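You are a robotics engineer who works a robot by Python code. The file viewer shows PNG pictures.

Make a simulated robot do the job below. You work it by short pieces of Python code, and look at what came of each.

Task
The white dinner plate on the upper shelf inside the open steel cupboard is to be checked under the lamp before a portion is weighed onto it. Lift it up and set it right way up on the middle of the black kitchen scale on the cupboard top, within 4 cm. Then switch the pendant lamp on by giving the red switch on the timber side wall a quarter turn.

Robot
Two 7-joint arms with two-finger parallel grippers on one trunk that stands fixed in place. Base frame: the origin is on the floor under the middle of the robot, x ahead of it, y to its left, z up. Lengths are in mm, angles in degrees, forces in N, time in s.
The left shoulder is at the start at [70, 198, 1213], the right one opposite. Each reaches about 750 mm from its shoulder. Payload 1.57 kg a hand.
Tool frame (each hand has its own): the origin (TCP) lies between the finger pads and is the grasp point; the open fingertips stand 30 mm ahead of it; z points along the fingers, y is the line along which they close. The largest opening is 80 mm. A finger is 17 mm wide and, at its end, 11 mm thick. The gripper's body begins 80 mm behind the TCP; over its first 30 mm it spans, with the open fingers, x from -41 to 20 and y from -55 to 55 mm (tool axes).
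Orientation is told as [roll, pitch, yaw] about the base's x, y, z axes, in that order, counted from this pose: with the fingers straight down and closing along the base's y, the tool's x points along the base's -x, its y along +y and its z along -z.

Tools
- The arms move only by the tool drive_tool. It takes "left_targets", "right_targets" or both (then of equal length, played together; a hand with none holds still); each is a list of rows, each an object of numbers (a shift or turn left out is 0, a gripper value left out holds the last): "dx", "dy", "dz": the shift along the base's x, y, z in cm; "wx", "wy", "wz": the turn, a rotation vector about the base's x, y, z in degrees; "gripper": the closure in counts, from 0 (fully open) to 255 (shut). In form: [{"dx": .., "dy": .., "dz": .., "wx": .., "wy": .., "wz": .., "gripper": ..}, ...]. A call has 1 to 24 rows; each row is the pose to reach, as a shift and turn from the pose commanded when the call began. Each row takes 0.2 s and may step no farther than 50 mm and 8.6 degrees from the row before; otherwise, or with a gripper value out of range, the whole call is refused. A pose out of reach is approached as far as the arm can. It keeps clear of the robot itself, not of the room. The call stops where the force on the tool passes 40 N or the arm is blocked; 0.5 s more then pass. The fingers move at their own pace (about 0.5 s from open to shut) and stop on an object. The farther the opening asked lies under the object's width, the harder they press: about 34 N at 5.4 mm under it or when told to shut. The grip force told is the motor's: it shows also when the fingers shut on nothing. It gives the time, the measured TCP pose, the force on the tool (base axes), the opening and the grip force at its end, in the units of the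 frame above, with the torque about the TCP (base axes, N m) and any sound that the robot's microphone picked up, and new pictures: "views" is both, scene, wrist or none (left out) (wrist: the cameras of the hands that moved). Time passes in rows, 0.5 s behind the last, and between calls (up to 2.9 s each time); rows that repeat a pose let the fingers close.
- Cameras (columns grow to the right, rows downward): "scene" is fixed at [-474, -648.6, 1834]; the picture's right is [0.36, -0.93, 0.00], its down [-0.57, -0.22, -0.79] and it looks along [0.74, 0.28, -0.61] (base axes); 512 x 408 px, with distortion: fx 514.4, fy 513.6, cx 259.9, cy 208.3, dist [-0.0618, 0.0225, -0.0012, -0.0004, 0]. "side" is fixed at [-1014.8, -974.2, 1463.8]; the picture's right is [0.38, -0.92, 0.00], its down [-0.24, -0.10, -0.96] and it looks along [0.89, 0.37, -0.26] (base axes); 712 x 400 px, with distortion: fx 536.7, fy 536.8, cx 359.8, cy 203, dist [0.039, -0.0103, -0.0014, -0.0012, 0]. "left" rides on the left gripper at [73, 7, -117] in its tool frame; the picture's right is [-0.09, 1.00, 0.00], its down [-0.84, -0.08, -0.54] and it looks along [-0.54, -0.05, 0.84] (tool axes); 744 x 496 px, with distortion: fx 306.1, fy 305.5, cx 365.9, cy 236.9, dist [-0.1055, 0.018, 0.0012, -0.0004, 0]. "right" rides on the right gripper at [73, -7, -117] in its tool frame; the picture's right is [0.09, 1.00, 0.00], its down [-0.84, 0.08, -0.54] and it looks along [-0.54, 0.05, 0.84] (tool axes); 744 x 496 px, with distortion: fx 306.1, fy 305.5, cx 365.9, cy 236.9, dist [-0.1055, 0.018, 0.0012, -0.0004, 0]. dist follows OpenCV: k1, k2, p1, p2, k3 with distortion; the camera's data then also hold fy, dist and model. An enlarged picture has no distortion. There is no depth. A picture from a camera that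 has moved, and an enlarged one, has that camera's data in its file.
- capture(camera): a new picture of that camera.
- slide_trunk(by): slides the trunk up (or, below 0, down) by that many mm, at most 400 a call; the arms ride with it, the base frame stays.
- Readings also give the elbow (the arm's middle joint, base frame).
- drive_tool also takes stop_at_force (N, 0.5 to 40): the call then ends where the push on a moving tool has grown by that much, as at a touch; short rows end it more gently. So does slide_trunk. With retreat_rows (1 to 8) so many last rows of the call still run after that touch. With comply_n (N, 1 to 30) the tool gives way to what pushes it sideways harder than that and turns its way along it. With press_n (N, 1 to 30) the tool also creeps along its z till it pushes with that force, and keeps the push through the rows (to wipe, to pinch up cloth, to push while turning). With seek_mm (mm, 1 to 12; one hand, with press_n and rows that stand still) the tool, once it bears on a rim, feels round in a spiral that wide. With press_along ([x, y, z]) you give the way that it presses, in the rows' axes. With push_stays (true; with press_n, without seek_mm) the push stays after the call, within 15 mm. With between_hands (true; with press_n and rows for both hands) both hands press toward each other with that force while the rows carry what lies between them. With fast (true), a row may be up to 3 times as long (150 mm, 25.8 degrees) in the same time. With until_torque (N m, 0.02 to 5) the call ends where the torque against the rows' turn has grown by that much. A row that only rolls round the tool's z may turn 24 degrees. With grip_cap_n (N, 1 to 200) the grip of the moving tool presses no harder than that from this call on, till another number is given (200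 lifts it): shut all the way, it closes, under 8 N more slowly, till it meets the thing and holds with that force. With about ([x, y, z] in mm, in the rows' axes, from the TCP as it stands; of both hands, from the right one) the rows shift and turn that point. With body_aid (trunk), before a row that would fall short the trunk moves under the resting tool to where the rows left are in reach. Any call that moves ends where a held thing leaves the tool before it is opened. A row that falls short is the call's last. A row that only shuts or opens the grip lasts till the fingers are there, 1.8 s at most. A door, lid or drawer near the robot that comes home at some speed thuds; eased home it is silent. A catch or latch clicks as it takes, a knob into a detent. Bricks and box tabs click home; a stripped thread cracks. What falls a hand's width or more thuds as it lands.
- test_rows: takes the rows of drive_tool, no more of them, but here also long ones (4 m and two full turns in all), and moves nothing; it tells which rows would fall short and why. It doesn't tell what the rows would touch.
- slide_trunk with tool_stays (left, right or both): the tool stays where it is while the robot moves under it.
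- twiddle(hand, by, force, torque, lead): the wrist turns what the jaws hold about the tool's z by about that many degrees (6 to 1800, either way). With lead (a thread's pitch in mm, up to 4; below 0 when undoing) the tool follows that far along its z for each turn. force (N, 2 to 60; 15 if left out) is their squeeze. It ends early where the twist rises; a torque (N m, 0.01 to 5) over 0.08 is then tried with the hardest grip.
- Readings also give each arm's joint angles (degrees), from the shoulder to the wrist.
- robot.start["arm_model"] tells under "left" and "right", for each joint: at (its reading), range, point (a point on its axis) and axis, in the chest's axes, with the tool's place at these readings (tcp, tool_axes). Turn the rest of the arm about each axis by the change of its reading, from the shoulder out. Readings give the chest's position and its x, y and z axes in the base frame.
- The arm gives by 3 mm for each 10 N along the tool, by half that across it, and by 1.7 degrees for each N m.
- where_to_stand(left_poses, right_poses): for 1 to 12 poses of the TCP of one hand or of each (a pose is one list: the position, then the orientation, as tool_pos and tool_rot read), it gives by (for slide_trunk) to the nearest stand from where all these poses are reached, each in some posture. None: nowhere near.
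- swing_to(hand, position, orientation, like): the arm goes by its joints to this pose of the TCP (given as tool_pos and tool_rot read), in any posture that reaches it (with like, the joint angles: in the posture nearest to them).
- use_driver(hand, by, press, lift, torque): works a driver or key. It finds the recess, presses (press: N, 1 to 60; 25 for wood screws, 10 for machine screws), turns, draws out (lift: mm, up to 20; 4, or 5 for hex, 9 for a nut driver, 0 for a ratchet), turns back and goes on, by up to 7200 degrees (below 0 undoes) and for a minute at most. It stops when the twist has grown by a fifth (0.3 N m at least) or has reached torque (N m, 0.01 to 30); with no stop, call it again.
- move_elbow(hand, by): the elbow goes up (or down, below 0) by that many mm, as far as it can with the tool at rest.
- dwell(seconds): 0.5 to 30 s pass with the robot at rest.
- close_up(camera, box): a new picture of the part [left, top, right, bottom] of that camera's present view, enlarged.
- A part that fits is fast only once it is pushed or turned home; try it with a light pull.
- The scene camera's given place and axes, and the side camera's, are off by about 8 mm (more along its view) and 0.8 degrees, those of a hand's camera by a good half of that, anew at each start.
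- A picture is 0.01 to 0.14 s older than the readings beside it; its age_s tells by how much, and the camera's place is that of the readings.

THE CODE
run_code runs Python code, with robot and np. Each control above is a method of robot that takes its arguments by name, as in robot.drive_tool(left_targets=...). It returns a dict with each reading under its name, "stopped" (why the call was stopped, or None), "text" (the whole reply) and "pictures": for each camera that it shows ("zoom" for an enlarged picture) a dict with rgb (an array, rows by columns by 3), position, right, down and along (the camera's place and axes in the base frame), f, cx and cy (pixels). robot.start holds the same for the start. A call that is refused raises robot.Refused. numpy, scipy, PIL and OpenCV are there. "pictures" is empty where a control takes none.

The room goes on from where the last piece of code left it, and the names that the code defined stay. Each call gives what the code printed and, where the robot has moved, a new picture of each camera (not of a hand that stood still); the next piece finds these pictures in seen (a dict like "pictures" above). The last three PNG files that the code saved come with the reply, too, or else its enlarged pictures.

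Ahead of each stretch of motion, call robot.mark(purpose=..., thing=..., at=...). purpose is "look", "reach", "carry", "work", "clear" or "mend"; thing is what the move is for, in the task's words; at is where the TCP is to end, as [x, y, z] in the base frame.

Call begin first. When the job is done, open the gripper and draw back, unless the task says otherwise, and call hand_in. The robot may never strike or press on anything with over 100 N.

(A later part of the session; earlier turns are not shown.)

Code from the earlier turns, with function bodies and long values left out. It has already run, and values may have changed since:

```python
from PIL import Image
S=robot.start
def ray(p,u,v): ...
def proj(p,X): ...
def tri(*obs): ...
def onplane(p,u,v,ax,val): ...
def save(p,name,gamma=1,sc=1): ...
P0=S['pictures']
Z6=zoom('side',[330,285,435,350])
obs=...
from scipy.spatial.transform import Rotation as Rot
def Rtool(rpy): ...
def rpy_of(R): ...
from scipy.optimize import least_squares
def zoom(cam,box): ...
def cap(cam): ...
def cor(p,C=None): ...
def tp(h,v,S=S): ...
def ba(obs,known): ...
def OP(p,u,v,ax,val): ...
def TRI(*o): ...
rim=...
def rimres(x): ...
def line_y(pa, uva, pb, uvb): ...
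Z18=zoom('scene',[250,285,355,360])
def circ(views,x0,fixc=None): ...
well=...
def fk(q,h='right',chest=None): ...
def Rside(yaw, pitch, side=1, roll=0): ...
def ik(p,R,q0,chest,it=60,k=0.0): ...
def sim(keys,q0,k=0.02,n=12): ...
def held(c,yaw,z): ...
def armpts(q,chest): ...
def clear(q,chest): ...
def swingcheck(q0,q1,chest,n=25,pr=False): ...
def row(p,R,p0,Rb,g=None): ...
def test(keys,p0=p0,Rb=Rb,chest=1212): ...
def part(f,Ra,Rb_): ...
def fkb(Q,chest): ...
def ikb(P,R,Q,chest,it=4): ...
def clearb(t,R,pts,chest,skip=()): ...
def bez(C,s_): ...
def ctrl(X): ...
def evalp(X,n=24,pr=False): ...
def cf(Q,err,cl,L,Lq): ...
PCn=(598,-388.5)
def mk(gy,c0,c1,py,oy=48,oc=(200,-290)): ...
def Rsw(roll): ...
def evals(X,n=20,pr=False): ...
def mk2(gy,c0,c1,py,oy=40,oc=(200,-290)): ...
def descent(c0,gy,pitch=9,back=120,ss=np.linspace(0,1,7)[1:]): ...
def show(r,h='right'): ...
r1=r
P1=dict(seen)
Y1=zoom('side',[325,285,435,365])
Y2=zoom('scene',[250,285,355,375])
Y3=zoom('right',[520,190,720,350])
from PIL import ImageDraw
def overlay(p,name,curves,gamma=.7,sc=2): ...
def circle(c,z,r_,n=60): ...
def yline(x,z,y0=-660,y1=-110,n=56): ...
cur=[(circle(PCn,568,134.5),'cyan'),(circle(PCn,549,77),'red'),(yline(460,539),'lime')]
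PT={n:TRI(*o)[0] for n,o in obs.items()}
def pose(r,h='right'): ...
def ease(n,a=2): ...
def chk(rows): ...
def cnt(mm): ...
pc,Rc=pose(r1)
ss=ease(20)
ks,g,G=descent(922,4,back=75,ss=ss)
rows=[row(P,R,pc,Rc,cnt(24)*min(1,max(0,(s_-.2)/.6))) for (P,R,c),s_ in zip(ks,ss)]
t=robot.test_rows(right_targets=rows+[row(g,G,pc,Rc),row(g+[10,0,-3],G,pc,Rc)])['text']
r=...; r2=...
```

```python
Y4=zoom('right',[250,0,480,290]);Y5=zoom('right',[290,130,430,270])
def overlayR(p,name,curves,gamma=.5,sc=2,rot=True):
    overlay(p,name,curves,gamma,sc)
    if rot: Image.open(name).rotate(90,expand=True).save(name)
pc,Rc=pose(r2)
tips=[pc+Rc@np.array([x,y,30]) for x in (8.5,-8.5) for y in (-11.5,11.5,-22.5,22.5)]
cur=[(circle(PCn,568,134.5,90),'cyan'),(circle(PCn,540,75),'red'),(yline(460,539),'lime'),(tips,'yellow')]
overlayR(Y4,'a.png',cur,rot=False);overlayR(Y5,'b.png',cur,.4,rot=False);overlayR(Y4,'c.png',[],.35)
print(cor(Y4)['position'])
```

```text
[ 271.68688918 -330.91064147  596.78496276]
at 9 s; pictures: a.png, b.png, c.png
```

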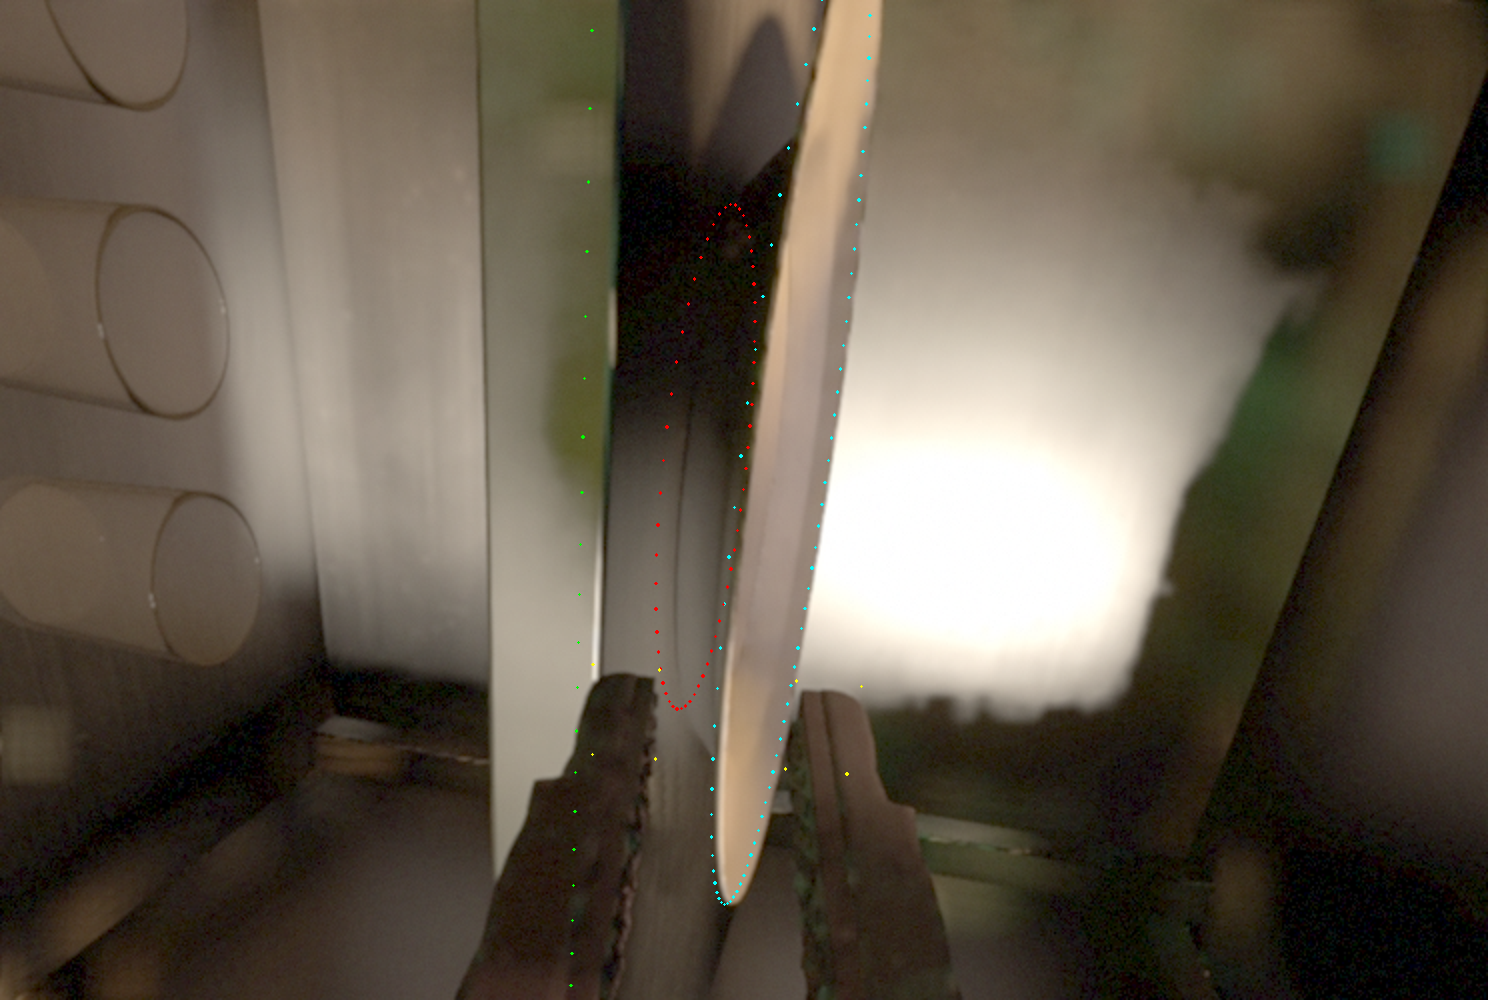

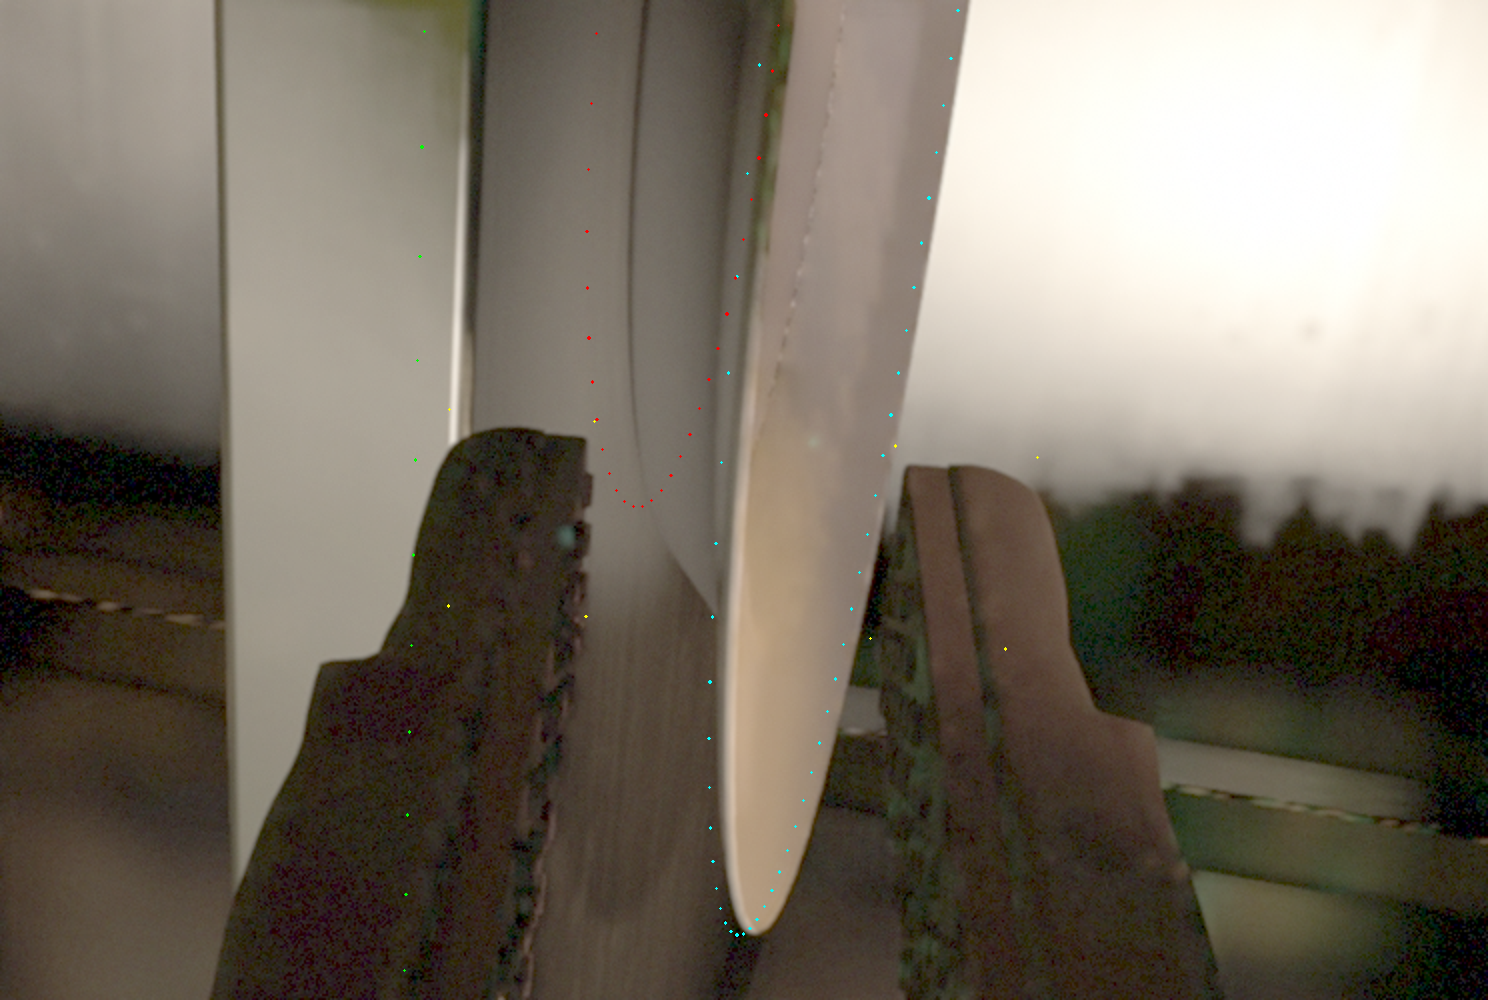

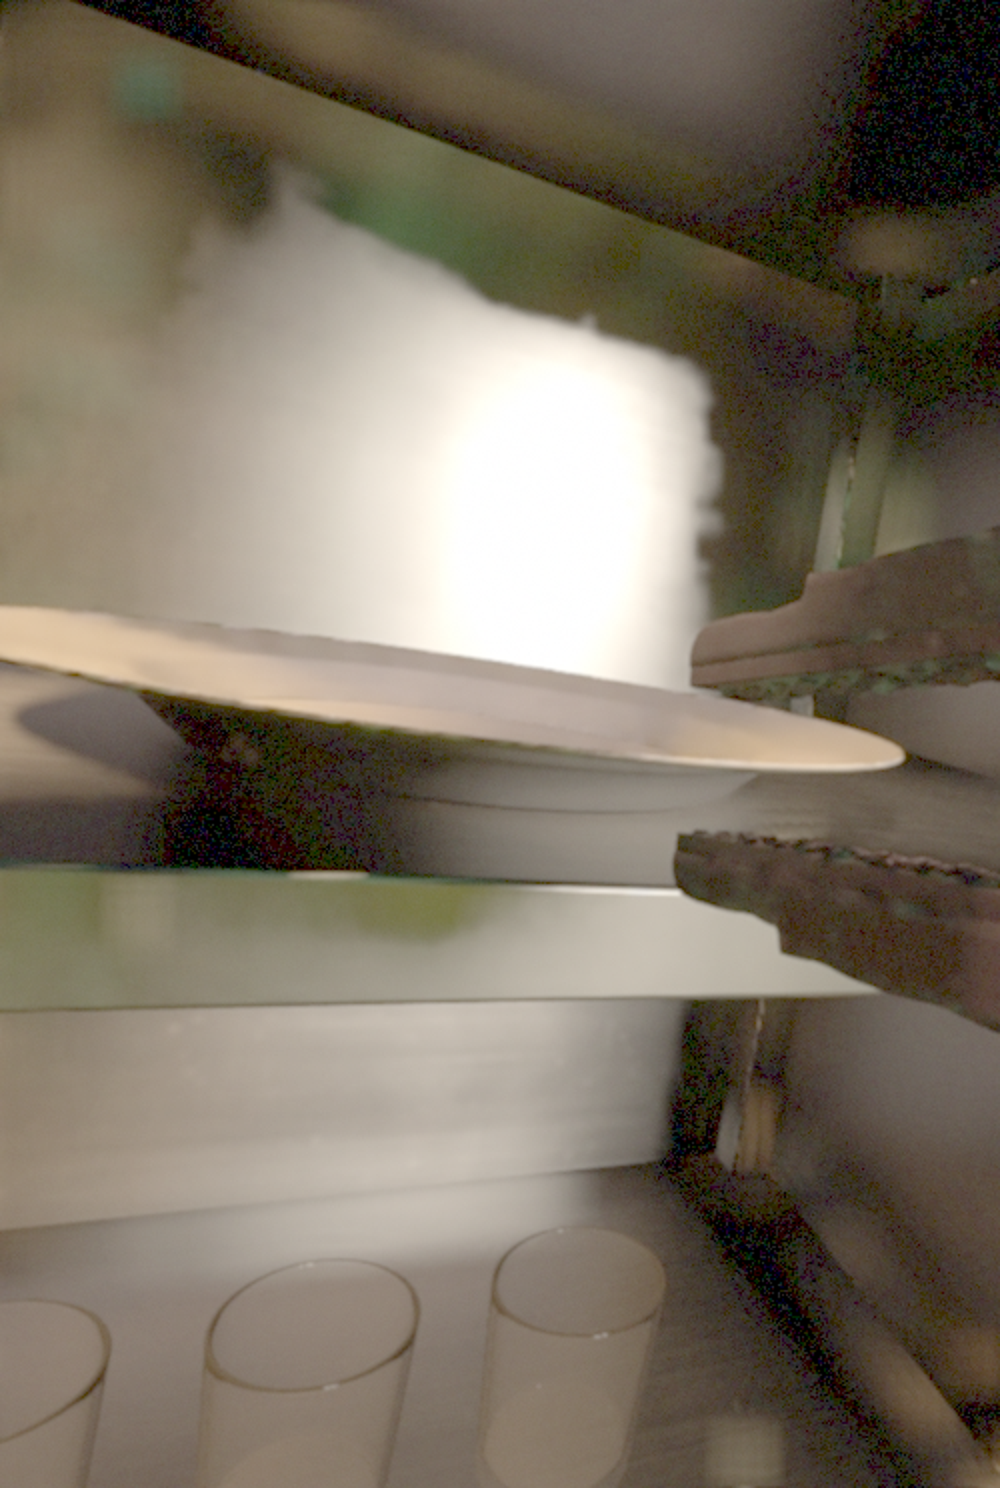

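```python
rimH=[(823,0),(803,120),(782,250),(760,370),(745,500),(730,620),(720,760),(719,850),(733,904),(762,830),(795,690),(820,540),(843,380),(865,200),(880,40)]
def pixres(p,uv,sc,X):
    U=proj(cor(p),X);uv=(np.array(uv)+.5)/sc-.5
    return np.linalg.norm(U[None]-uv[:,None],axis=2).min(1)
rimS=[(150,181),(120,250),(112,320),(128,405),(165,475),(210,525),(280,580),(350,616),(440,644),(540,655),(640,646),(730,621),(810,577),(875,520),(915,455),(928,408)]
def f(x):
    X=circle(x[:2],x[2],x[3],6000)
    return np.r_[pixres(Y4,rimH,2,X),.3*pixres(Z6,rim['side'][1],1,X),.3*pixres(Z18,rimS,2,X)]
s=least_squares(f,[596,-389,571,134],diff_step=1e-4);print(s.x.round(1),s.fun.round(1));PC=s.x
def line_y2(views):
    def r(x):
        out=[]
        for p,uv,sc,w in views:
            for u,v in uv:
                o,d=ray(cor(p),u/sc,v/sc);n=np.cross(d,[0,1,0]);n/=np.linalg.norm(n)
                out.append(w*n@(np.array([x[0],0,x[1]])-o))
        return out
    s=least_squares(r,[450,540]);return s.x.round(1),s.fun.round(1)
print('shelf edge',line_y2([(Y4,[(622,30),(616,320),(604,600)],2,1),(Y1,[(20,385),(600,511),(1080,617)],1.6,1),(Y2,[(10,483),(500,639),(1000,799)],2,1)]))
for z in (544,545,546,547,548):
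    print(z,[round(np.hypot(*(OP(p,u/2,v/2,2,z)[:2]-PC[:2])),1) for p,u,v in [(Y5,647,0),(Y5,637,130),(Y5,630,280),(Y5,633,400),(Y5,645,480),(Y4,695,390)]])
for u,v in [(650,500),(660,535),(690,575),(718,610),(755,935)]:
    o,d=ray(cor(Y5),u/2,v/2);t_=((PC[:2]-o[:2])@d[:2])/(d[:2]@d[:2]);X=o+t_*d;print('silh',round(np.hypot(*(X[:2]-PC[:2])),1),X[2].round(1))
print('well',circ(well,[545,76],PC[:2])[0],'shoulder',circ([(Y1,[(368,290),(385,245),(430,215),(500,197),(570,192),(650,200),(720,224),(770,262)],1.6)],[555,92],PC[:2]))
# far rim's shoulder line in the hand camera
for u,v in [(918,100),(893,260)]:
    o,d=ray(cor(Y5),u/2,v/2)
    ts=np.linspace(330,520,2000);X=o+ts[:,None]*d;rr=np.hypot(*(X[:,:2]-PC[:2]).T);i=np.argmin(abs(rr-93));print('shoulder far',X[i].round(1))
print('near rim thickness',[OP(Y5,u/2,v/2,0,461) for u,v in [(765,130),(783,130)]])
```

```text
[ 596.2 -388.3  569.8  134.5] [3.1 0.3 1.5 0.3 0.8 0.2 0.2 0.6 0.9 0.4 0.5 0.1 0.1 0.7 2.4 0.4 0.3 0.2
 0.4 0.6 0.5 0.8 0.5 0.1 0.6 0.5 0.4 0.3 0.6 0.6 0.6 0.6 0.2 0.4 0.6 0.6
 0.5 0.6 0.4 0.3 0.1 0.1 0.1 0.1 0.1 0.5 0.6 0.4]
shelf edge (array([456.1, 544.5]), array([-0.4, -1.1, -0.7,  0.8,  1. ,  1.8, -0.9, -0.6, -0.2]))
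544 [np.float64(65.5), np.float64(65.3), np.float64(67.2), np.float64(69.6), np.float64(72.3), np.float64(64.9)]
545 [np.float64(70.5), np.float64(70.1), np.float64(71.4), np.float64(72.6), np.float64(73.8), np.float64(69.7)]
546 [np.float64(75.5), np.float64(75.0), np.float64(75.7), np.float64(75.9), np.float64(75.8), np.float64(74.5)]
547 [np.float64(80.5), np.float64(79.8), np.float64(80.1), np.float64(79.5), np.float64(78.1), np.float64(79.2)]
548 [np.float64(85.5), np.float64(84.8), np.float64(84.6), np.float64(83.2), np.float64(80.8), np.float64(84.1)]
silh 73.2 542.5
silh 78.1 545.0
silh 83.3 550.6
silh 87.7 555.7
silh 133.3 570.7
well [550.2  77. ] shoulder (array([563.4,  91.7]), array([ 0.1,  1.3,  1.9,  0.3, -0.2, -0.3, -1.5, -1.5]))
shoulder far [ 684.8 -416.4  565.9]
shoulder far [ 671.2 -443.3  566.2]
near rim thickness [array([ 461. , -374.5,  569.6]), array([ 461. , -374.2,  571.2])]
at 9 s; pictures: none, as the robot has not moved
```

```python
PCn=(596.2,-388.3)
def line_rows(d,n,w=(0,0,0),g0=None,g1=None,a=1):
    rows=[]
    for s_ in ease(n,a):
        q=dict(dx=d[0]*s_/10,dy=d[1]*s_/10,dz=d[2]*s_/10,wx=w[0]*s_,wy=w[1]*s_,wz=w[2]*s_)
        if g1 is not None: q['gripper']=g1 if g0 is None else g0+(g1-g0)*s_
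        rows.append({k:float(v) for k,v in q.items()})
    return rows
tgt=np.array([440,-399.2,573.3])
r=robot.drive_tool(right_targets=line_rows(tgt-pc,4,g1=cnt(15)));show(r);r3=r
Y6=zoom('right',[290,130,430,270]);overlayR(Y6,'a.png',[],.35)
```

```text
stopped: None
time_s 10.3
right_tool_pos [442.2, -402.0, 569.1]
right_tool_rot [81.2, -0.1, -86.4]
right_ft_force [-1.1, 0.0, 0.9]
right_moment [-0.01, -0.03, 0.04]
right_opening 14.8
right_gripper_force 0.1
right_joint angles [161.4, 102.6, 143.4, 103.7, 95.5, 45.4, 63.2]
right_elbow [67.6, -439.5, 847.6]
chest position [3.0, -0.8, 923.2]
left_tool_pos [389.7, -35.9, 1019.6]
at 10 s; pictures: scene, right, side, a.png
```

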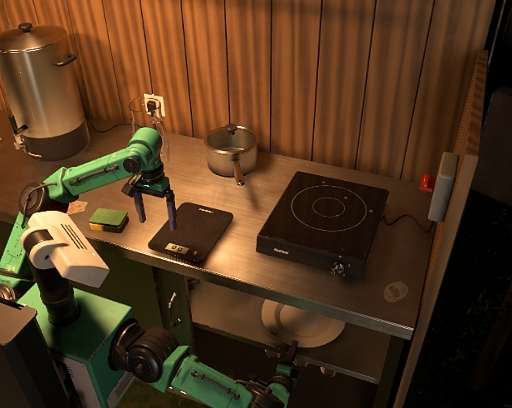

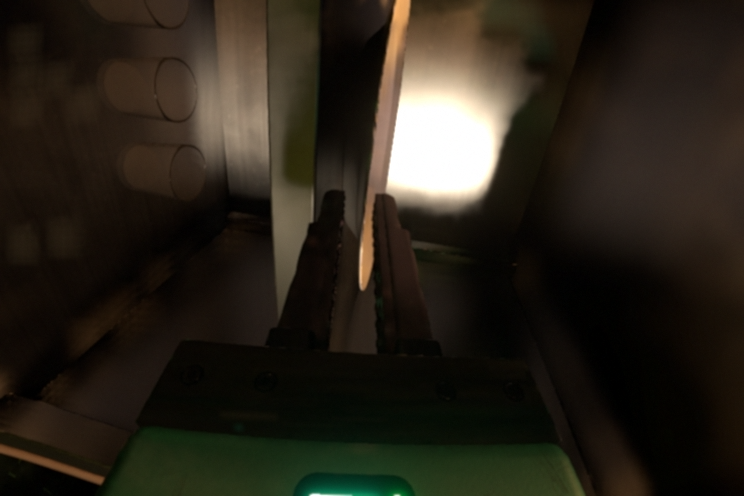

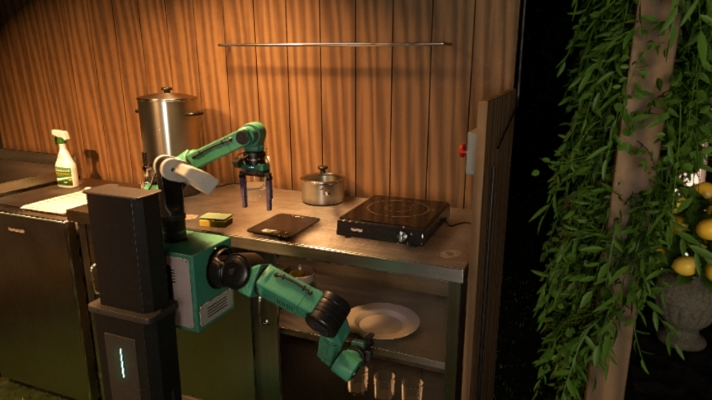

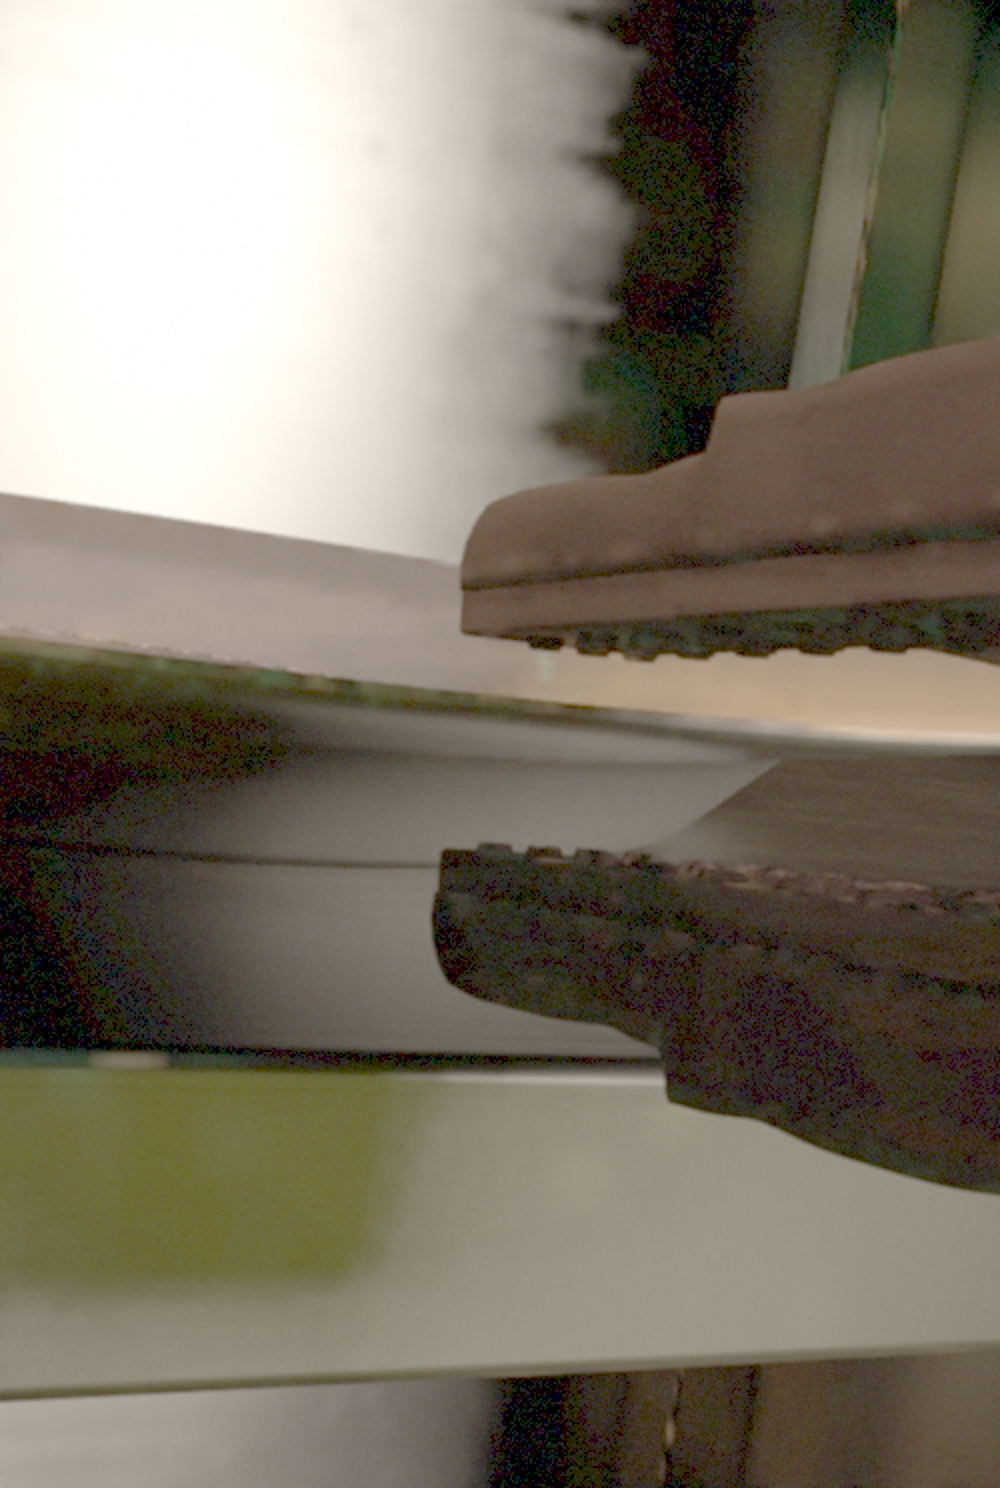

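```python
# hand camera -> tool pose
_M0=np.stack([P0['right']['right'],P0['right']['down'],P0['right']['along']],1);_Rt=Rtool(S['right_tool_rot'])
CT_R=_Rt.T@_M0;CT_p=_Rt.T@(P0['right']['position']-np.array(S['right_tool_pos']))
def toolpose(p):
    R=np.stack([p['right'],p['down'],p['along']],1)@CT_R.T;return p['position']-R@CT_p,Rot.from_matrix(R).as_matrix()
for Y in (Y4,Y5,Y6): a,b=toolpose(Y);print(a.round(1),rpy_of(b).round(1))
Y7=zoom('right',[290,130,430,300]);pc,Rc=toolpose(Y7);print(pc.round(1),rpy_of(Rc).round(1))
tips=[pc+Rc@np.array([x,y,30]) for x in (8.5,-8.5) for y in (-7.4,7.4,-18.4,18.4)]
print(np.round(tips,1))
overlayR(Y7,'a.png',[(circle(PCn,570,134.5,120),'cyan'),(circle(PCn,545.5,75),'red'),(yline(456,545),'lime'),(tips,'yellow')],.35)
c=robot.capture(camera='right');print(c['text'])
```

```text
[ 396.2 -400.3  580.8] [ 80.6  -0.1 -86.4]
[ 396.2 -400.3  580.8] [ 80.6  -0.1 -86.4]
[ 439.8 -402.5  569.9] [ 81.1  -0.  -86.4]
[ 439.8 -402.5  569.9] [ 81.1  -0.  -86.4]
[[ 467.7 -392.3  558. ]
 [ 470.  -392.1  572.6]
 [ 466.1 -392.4  547.1]
 [ 471.7 -392.   583.5]
 [ 468.8 -409.2  558. ]
 [ 471.1 -409.1  572.6]
 [ 467.1 -409.4  547.1]
 [ 472.8 -409.   583.5]]
taken
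at 10 s; pictures: a.png
```

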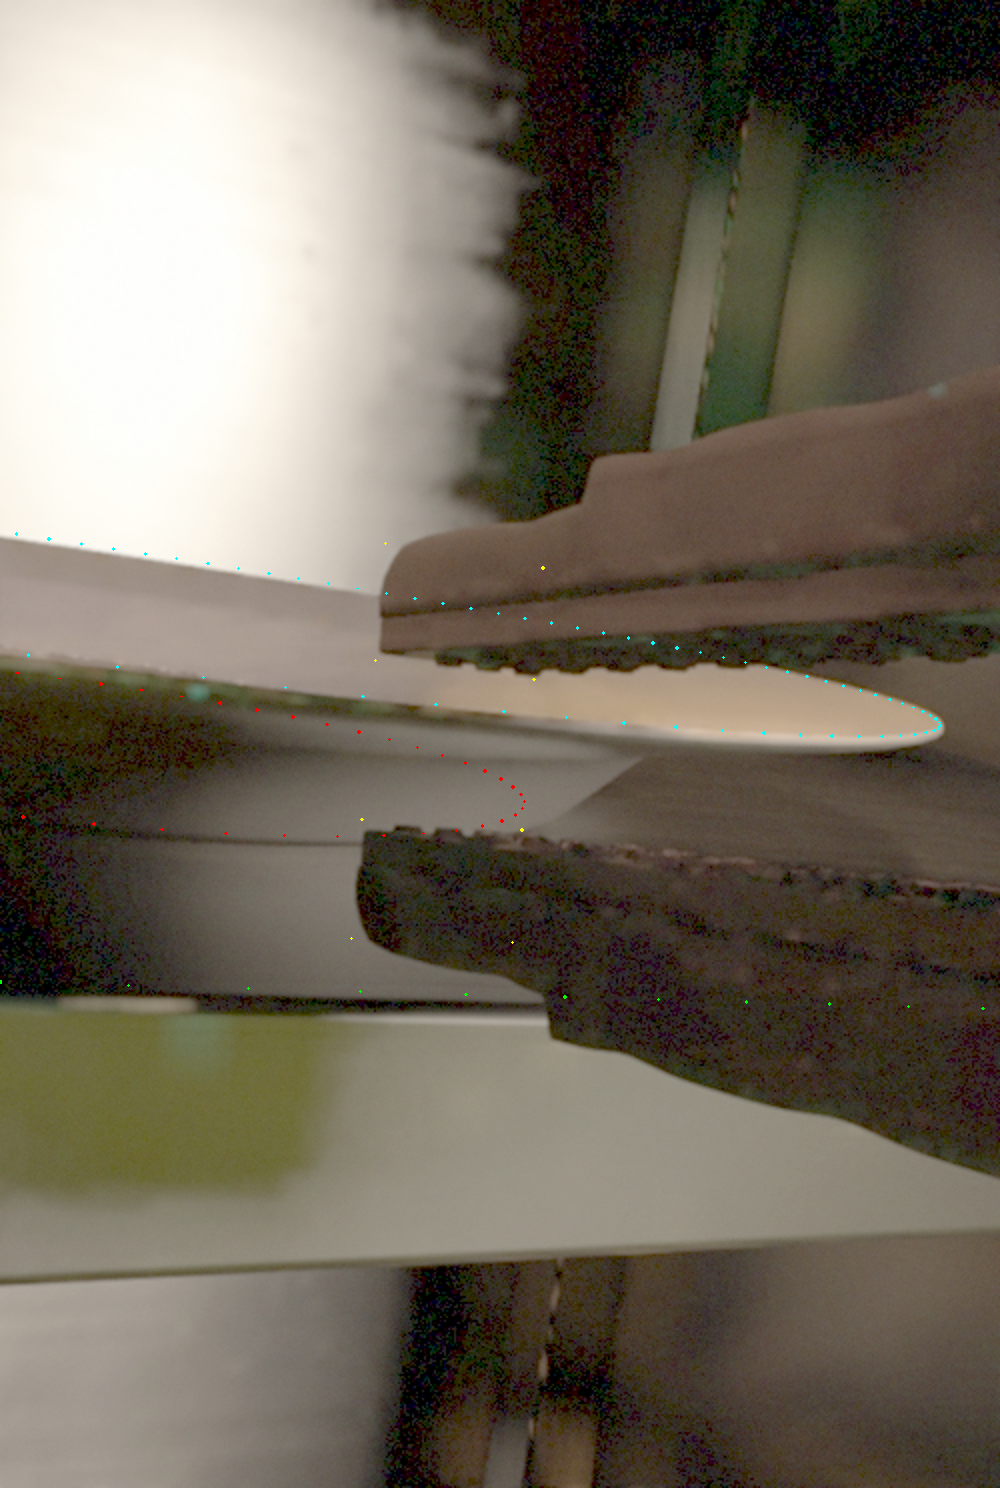

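```python
rows=line_rows([29.5,5.5,0.6],6)
print(robot.test_rows(right_targets=rows)['text'])
r=robot.drive_tool(right_targets=rows,stop_at_force=5);show(r);r4=r
Y8=zoom('right',[290,130,430,330]);pc,Rc=toolpose(Y8);print(pc.round(1),rpy_of(Rc).round(1))
tips=[pc+Rc@np.array([x,y,30]) for x in (8.5,-8.5) for y in (-7.4,7.4,-18.4,18.4)]
overlayR(Y8,'a.png',[(circle(PCn,570,134.5,120),'cyan'),(circle(PCn,545.5,75),'red'),(yline(456,545),'lime'),(tips,'yellow')],.35)
Y9=zoom('scene',[250,285,355,375]);overlay(Y9,'b.png',[(circle((598,-388.5),568,134.5),'cyan')],.6)
```

```text
every row is in reach
stopped: None
time_s 12.1
right_tool_pos [472.8, -394.9, 570.2]
right_tool_rot [81.1, -0.1, -86.2]
right_ft_force [-0.7, 0.5, -0.7]
right_moment [-0.02, -0.02, 0.0]
right_opening 14.8
right_gripper_force 0.1
right_joint angles [167.2, 107.5, 144.3, 100.6, 95.9, 38.5, 60.6]
right_elbow [74.2, -431.5, 831.6]
chest position [3.0, -0.8, 923.2]
left_tool_pos [389.6, -35.9, 1019.7]
[ 469.8 -395.5  570.9] [ 81.2   0.  -86.4]
at 12 s; pictures: scene, right, side, a.png, b.png
```

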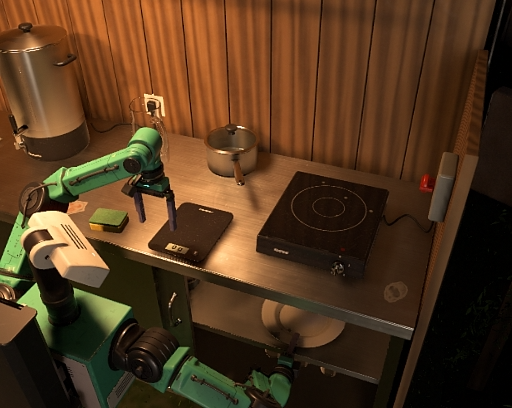

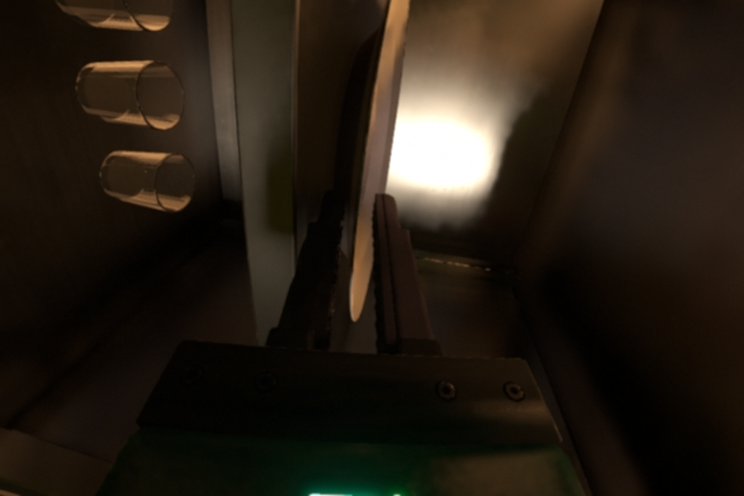

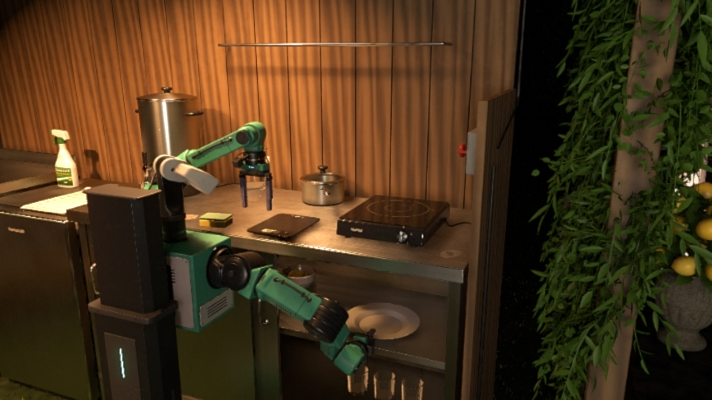

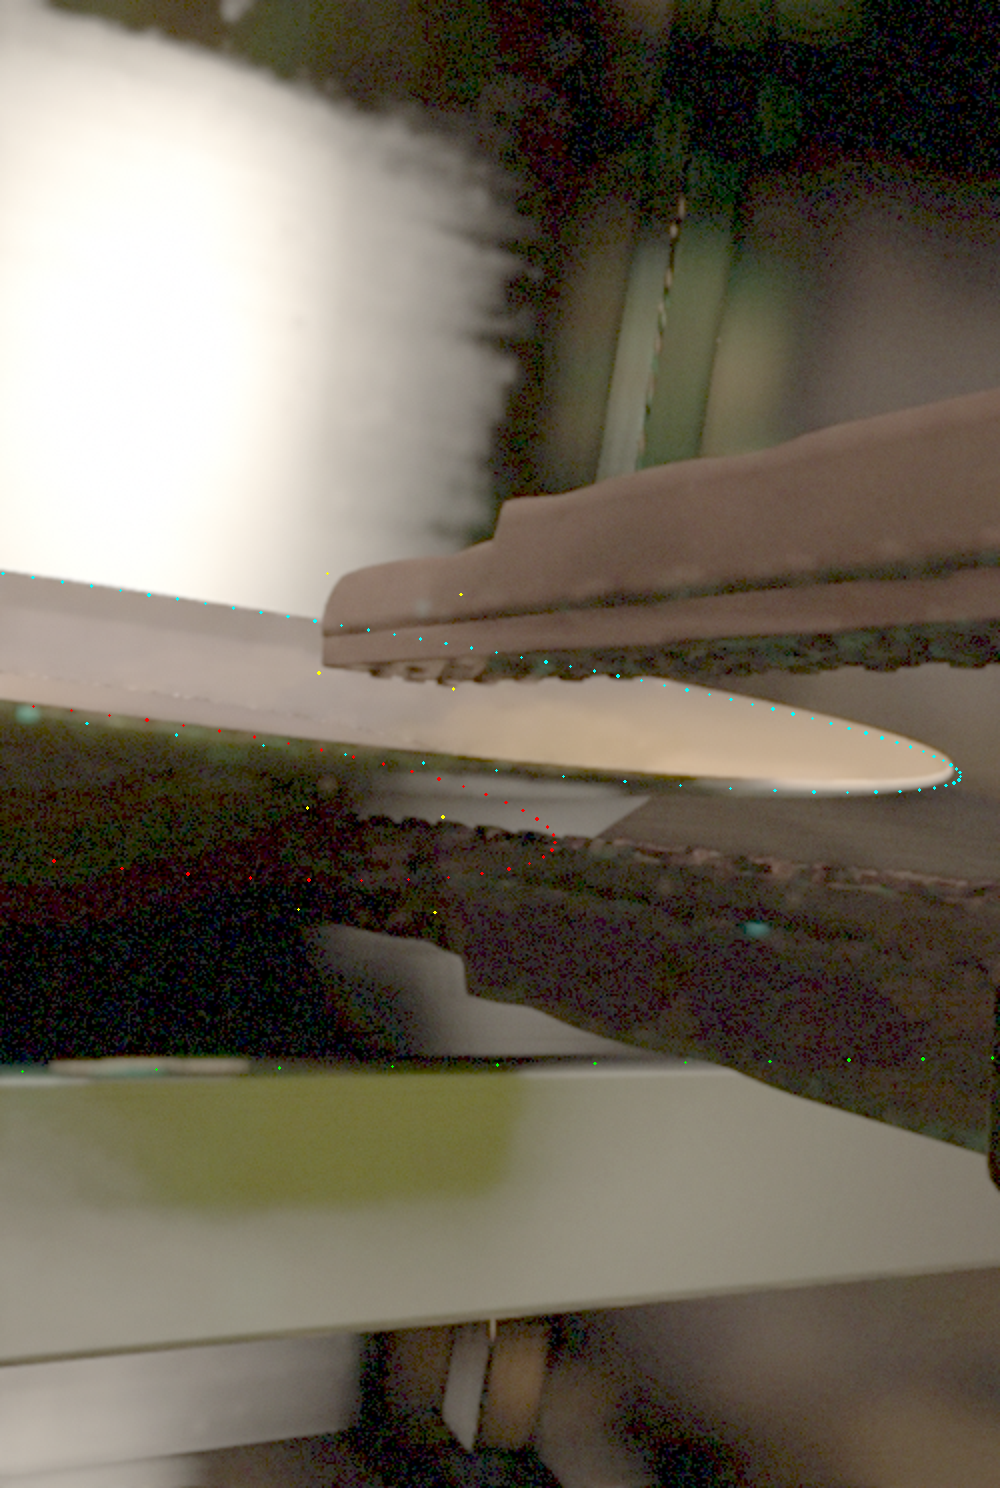

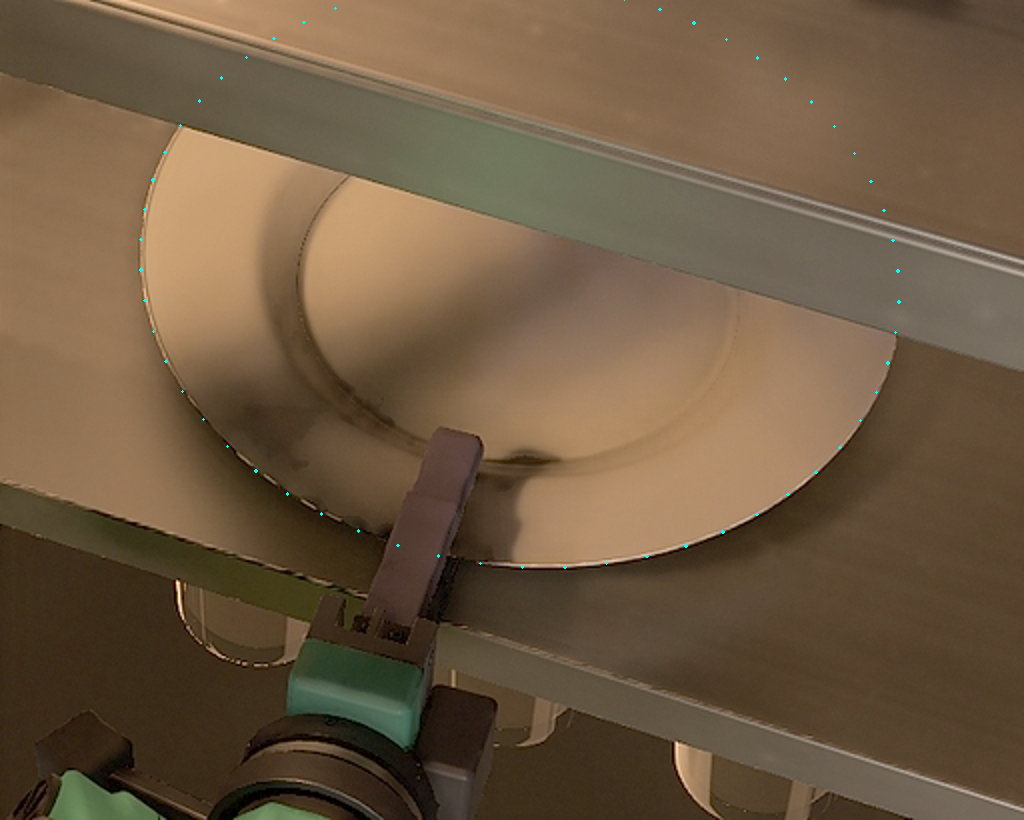

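```python
r=robot.drive_tool(right_targets=[dict(dz=-.1,gripper=255),dict(dz=-.15,gripper=255),dict(dz=-.15,gripper=255)]);show(r);r5=r
if r['stopped'] is None and r['right_gripper_force']>20:
    robot.mark(purpose='carry',thing='white dinner plate',at=[396,-174,940])
    r=robot.drive_tool(right_targets=line_rows([-3,0,28],6,a=2));show(r);r6=r
Y10=zoom('side',[315,280,435,380]);save(Y10,'a.png',.6,1.5)
```

```text
stopped: None
time_s 13.5
right_tool_pos [472.3, -396.5, 569.1]
right_tool_rot [80.5, 0.1, -86.3]
right_ft_force [-0.3, -0.9, 0.5]
right_moment [0.15, 0.13, -0.07]
right_opening 3.1
right_gripper_force 33.4
right_joint angles [167.2, 107.2, 144.3, 100.8, 96.5, 38.0, 60.5]
right_elbow [71.2, -432.9, 833.2]
chest position [1.2, -0.8, 924.1]
left_tool_pos [389.9, -36.0, 1019.6]
stopped: None
time_s 15.4
right_tool_pos [468.7, -394.3, 598.0]
right_tool_rot [80.4, -0.1, -86.0]
right_ft_force [0.0, 1.8, -6.8]
right_moment [-0.08, 0.72, 0.03]
right_opening 3.2
right_gripper_force 34.3
right_joint angles [164.4, 98.8, 145.9, 107.9, 103.8, 40.9, 58.5]
right_elbow [76.5, -442.9, 864.9]
chest position [2.8, -2.4, 923.7]
left_tool_pos [388.6, -36.8, 1018.1]
at 15 s; pictures: scene, right, side, a.png
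```

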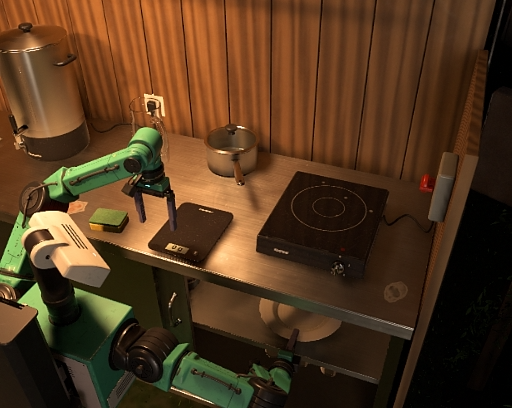

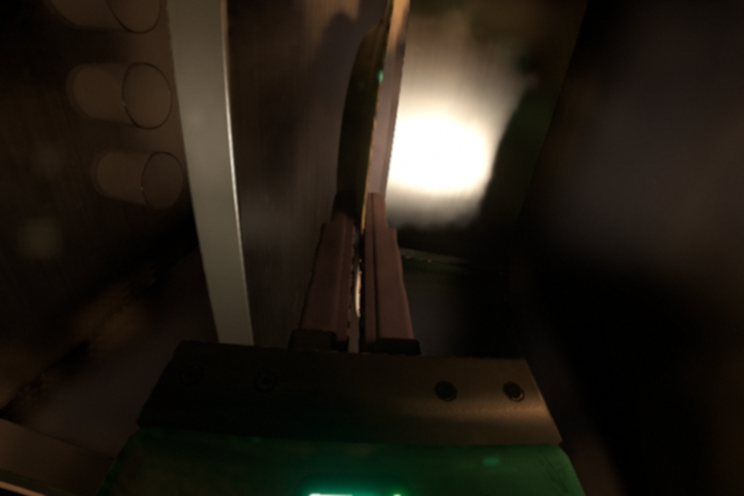

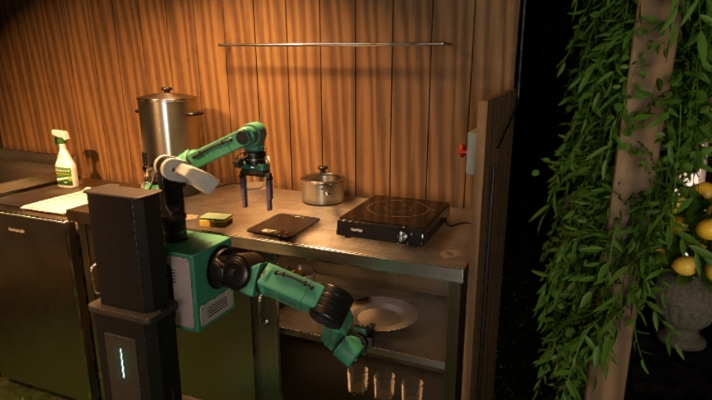

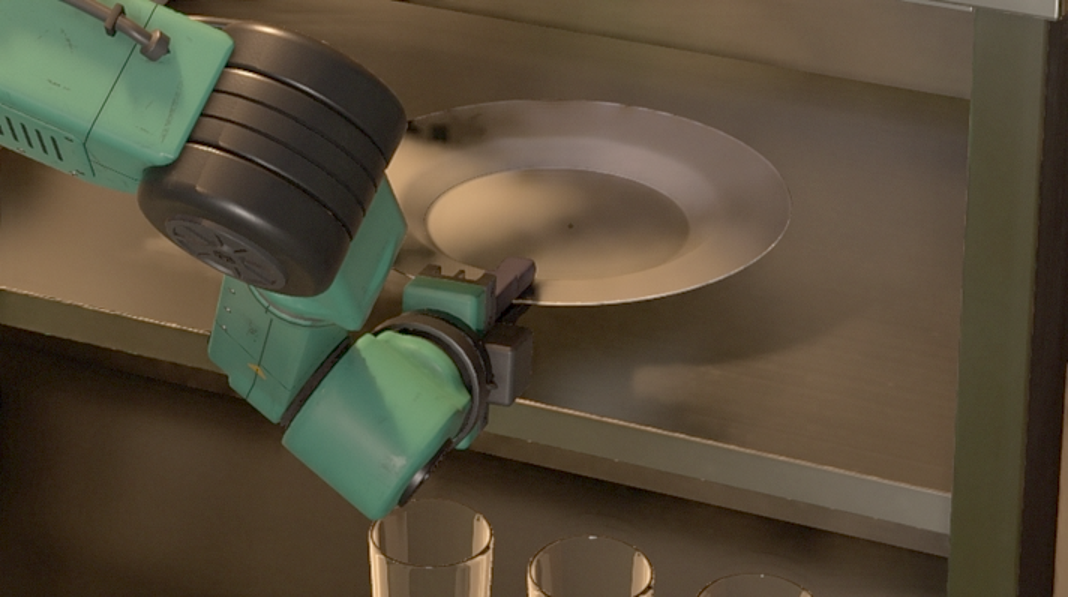

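```python
Y11=zoom('right',[250,0,480,330]);Y12=zoom('scene',[245,280,355,375])
pc,Rc=toolpose(Y11)
# plate in the tool frame, as it was gripped
pg,Rg=np.array([470.8,-396,569.0]),Rside(3.7,9.3)
PL_p=Rg.T@(np.array([596.2,-388.3,570])-pg);PL_R=Rg.T.copy();print(PL_p)
def platepts(pc,Rc,r_=134.5,dz=0,n=90): return pc+(Rc@(PL_p[:,None]+PL_R@circle((0,0),dz,r_,n).T)).T
cur=[(platepts(pc,Rc),'cyan'),(platepts(pc,Rc,76,-25),'red')]
overlayR(Y11,'a.png',cur,.4,1.5);overlay(Y10,'b.png',cur[:1],.6,1.5);overlay(Y12,'c.png',cur[:1],.6,1.5)
def carrypose(c,yaw,z,pitch=8.6): return held(c,yaw,z),Rside(yaw,pitch)
CM=(np.array([468.5,-395.5,597.5]),Rside(3.8,8.8))
def outpath(s_):
    c=bez([np.array([594,-387,597.5]),np.array([480,-390,615.]),np.array([200,-340,610.]),np.array([190,-305,665.])],s_)
    return carrypose(c[:2],3.8+(42-3.8)*s_**1.3,c[2])
def inpath(s_):
    c=bez([np.array([190,-305,975]),np.array([250,-255,990.]),np.array([470,-92,995.]),np.array([482,-82,958.])],s_)
    return carrypose(c[:2],42+5*s_,c[2])
ks=[outpath(s_)+(923,) for s_ in np.linspace(0,1,6)[1:]]+[inpath(s_)+(1233,) for s_ in np.linspace(0,1,6)]+[carrypose((482,-82),47,938)+(1233,)]
ks+=[(ks[-1][0]-65*ks[-1][1][:,2],ks[-1][1],1233)]
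print(test(ks,CM[0],CM[1],923))
qq=sim([CM+(923,)]+ks,r6['right_joint angles'],k=0.02,n=4)
```

```text
[ -0.40840119  21.29003538 123.82252461]
every row is in reach
[ 385. -402.  606.] 923 q [153.  84. 135. 114.  95.  63.  71.] elb [  91. -449.  921.] wr [ 179. -432.  637.] err 0.0
[ 284. -403.  613.] 923 q [145.  77. 121. 115.  82.  84.  75.] elb [ 100. -447.  941.] wr [  84. -458.  644.] err 0.0
[ 188. -400.  623.] 923 q [137.  79. 110. 109.  68.  99.  72.] elb [  92. -449.  934.] wr [  -2. -483.  654.] err 0.0
[ 119. -395.  639.] 923 q [132.  82. 102. 102.  56. 109.  68.] elb [  82. -449.  926.] wr [ -57. -506.  670.] err 0.0
[  96. -389.  665.] 923 q [131.  78.  99. 100.  47. 113.  64.] elb [  93. -448.  938.] wr [ -58. -528.  696.] err 0.0
[  96. -389.  975.] 1233 q [132.  78.  98. 100.  47. 113.  64.] elb [  93. -448. 1249.] wr [ -58. -528. 1006.] err 0.0
[ 150. -349.  983.] 1233 q [136.  68. 102. 115.  49. 103.  64.] elb [ 122. -440. 1278.] wr [  -2. -491. 1014.] err 0.0
[ 225. -295.  986.] 1233 q [142.  60. 112. 129.  56.  89.  67.] elb [ 141. -428. 1307.] wr [  75. -440. 1018.] err 0.0
[ 302. -240.  984.] 1233 q [147.  61. 127. 136.  67.  71.  69.] elb [ 139. -428. 1309.] wr [ 155. -386. 1016.] err 0.0
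[ 365. -195.  975.] 1233 q [149.  74. 145. 135.  72.  49.  71.] elb [ 117. -443. 1267.] wr [ 221. -344. 1007.] err 0.0
[ 396. -174.  958.] 1233 q [157.  94. 146. 128.  60.  31.  78.] elb [  79. -447. 1196.] wr [ 254. -326.  989.] err 0.0
[ 396. -174.  938.] 1233 q [161.  99. 141. 123.  52.  30.  81.] elb [  72. -442. 1172.] wr [ 254. -326.  969.] err 0.0
[ 352. -221.  948.] 1233 q [154.  81. 136. 126.  60.  50.  78.] elb [  97. -448. 1243.] wr [ 211. -373.  979.] err 0.0
at 15 s; pictures: scene, side, a.png, b.png, c.png
```

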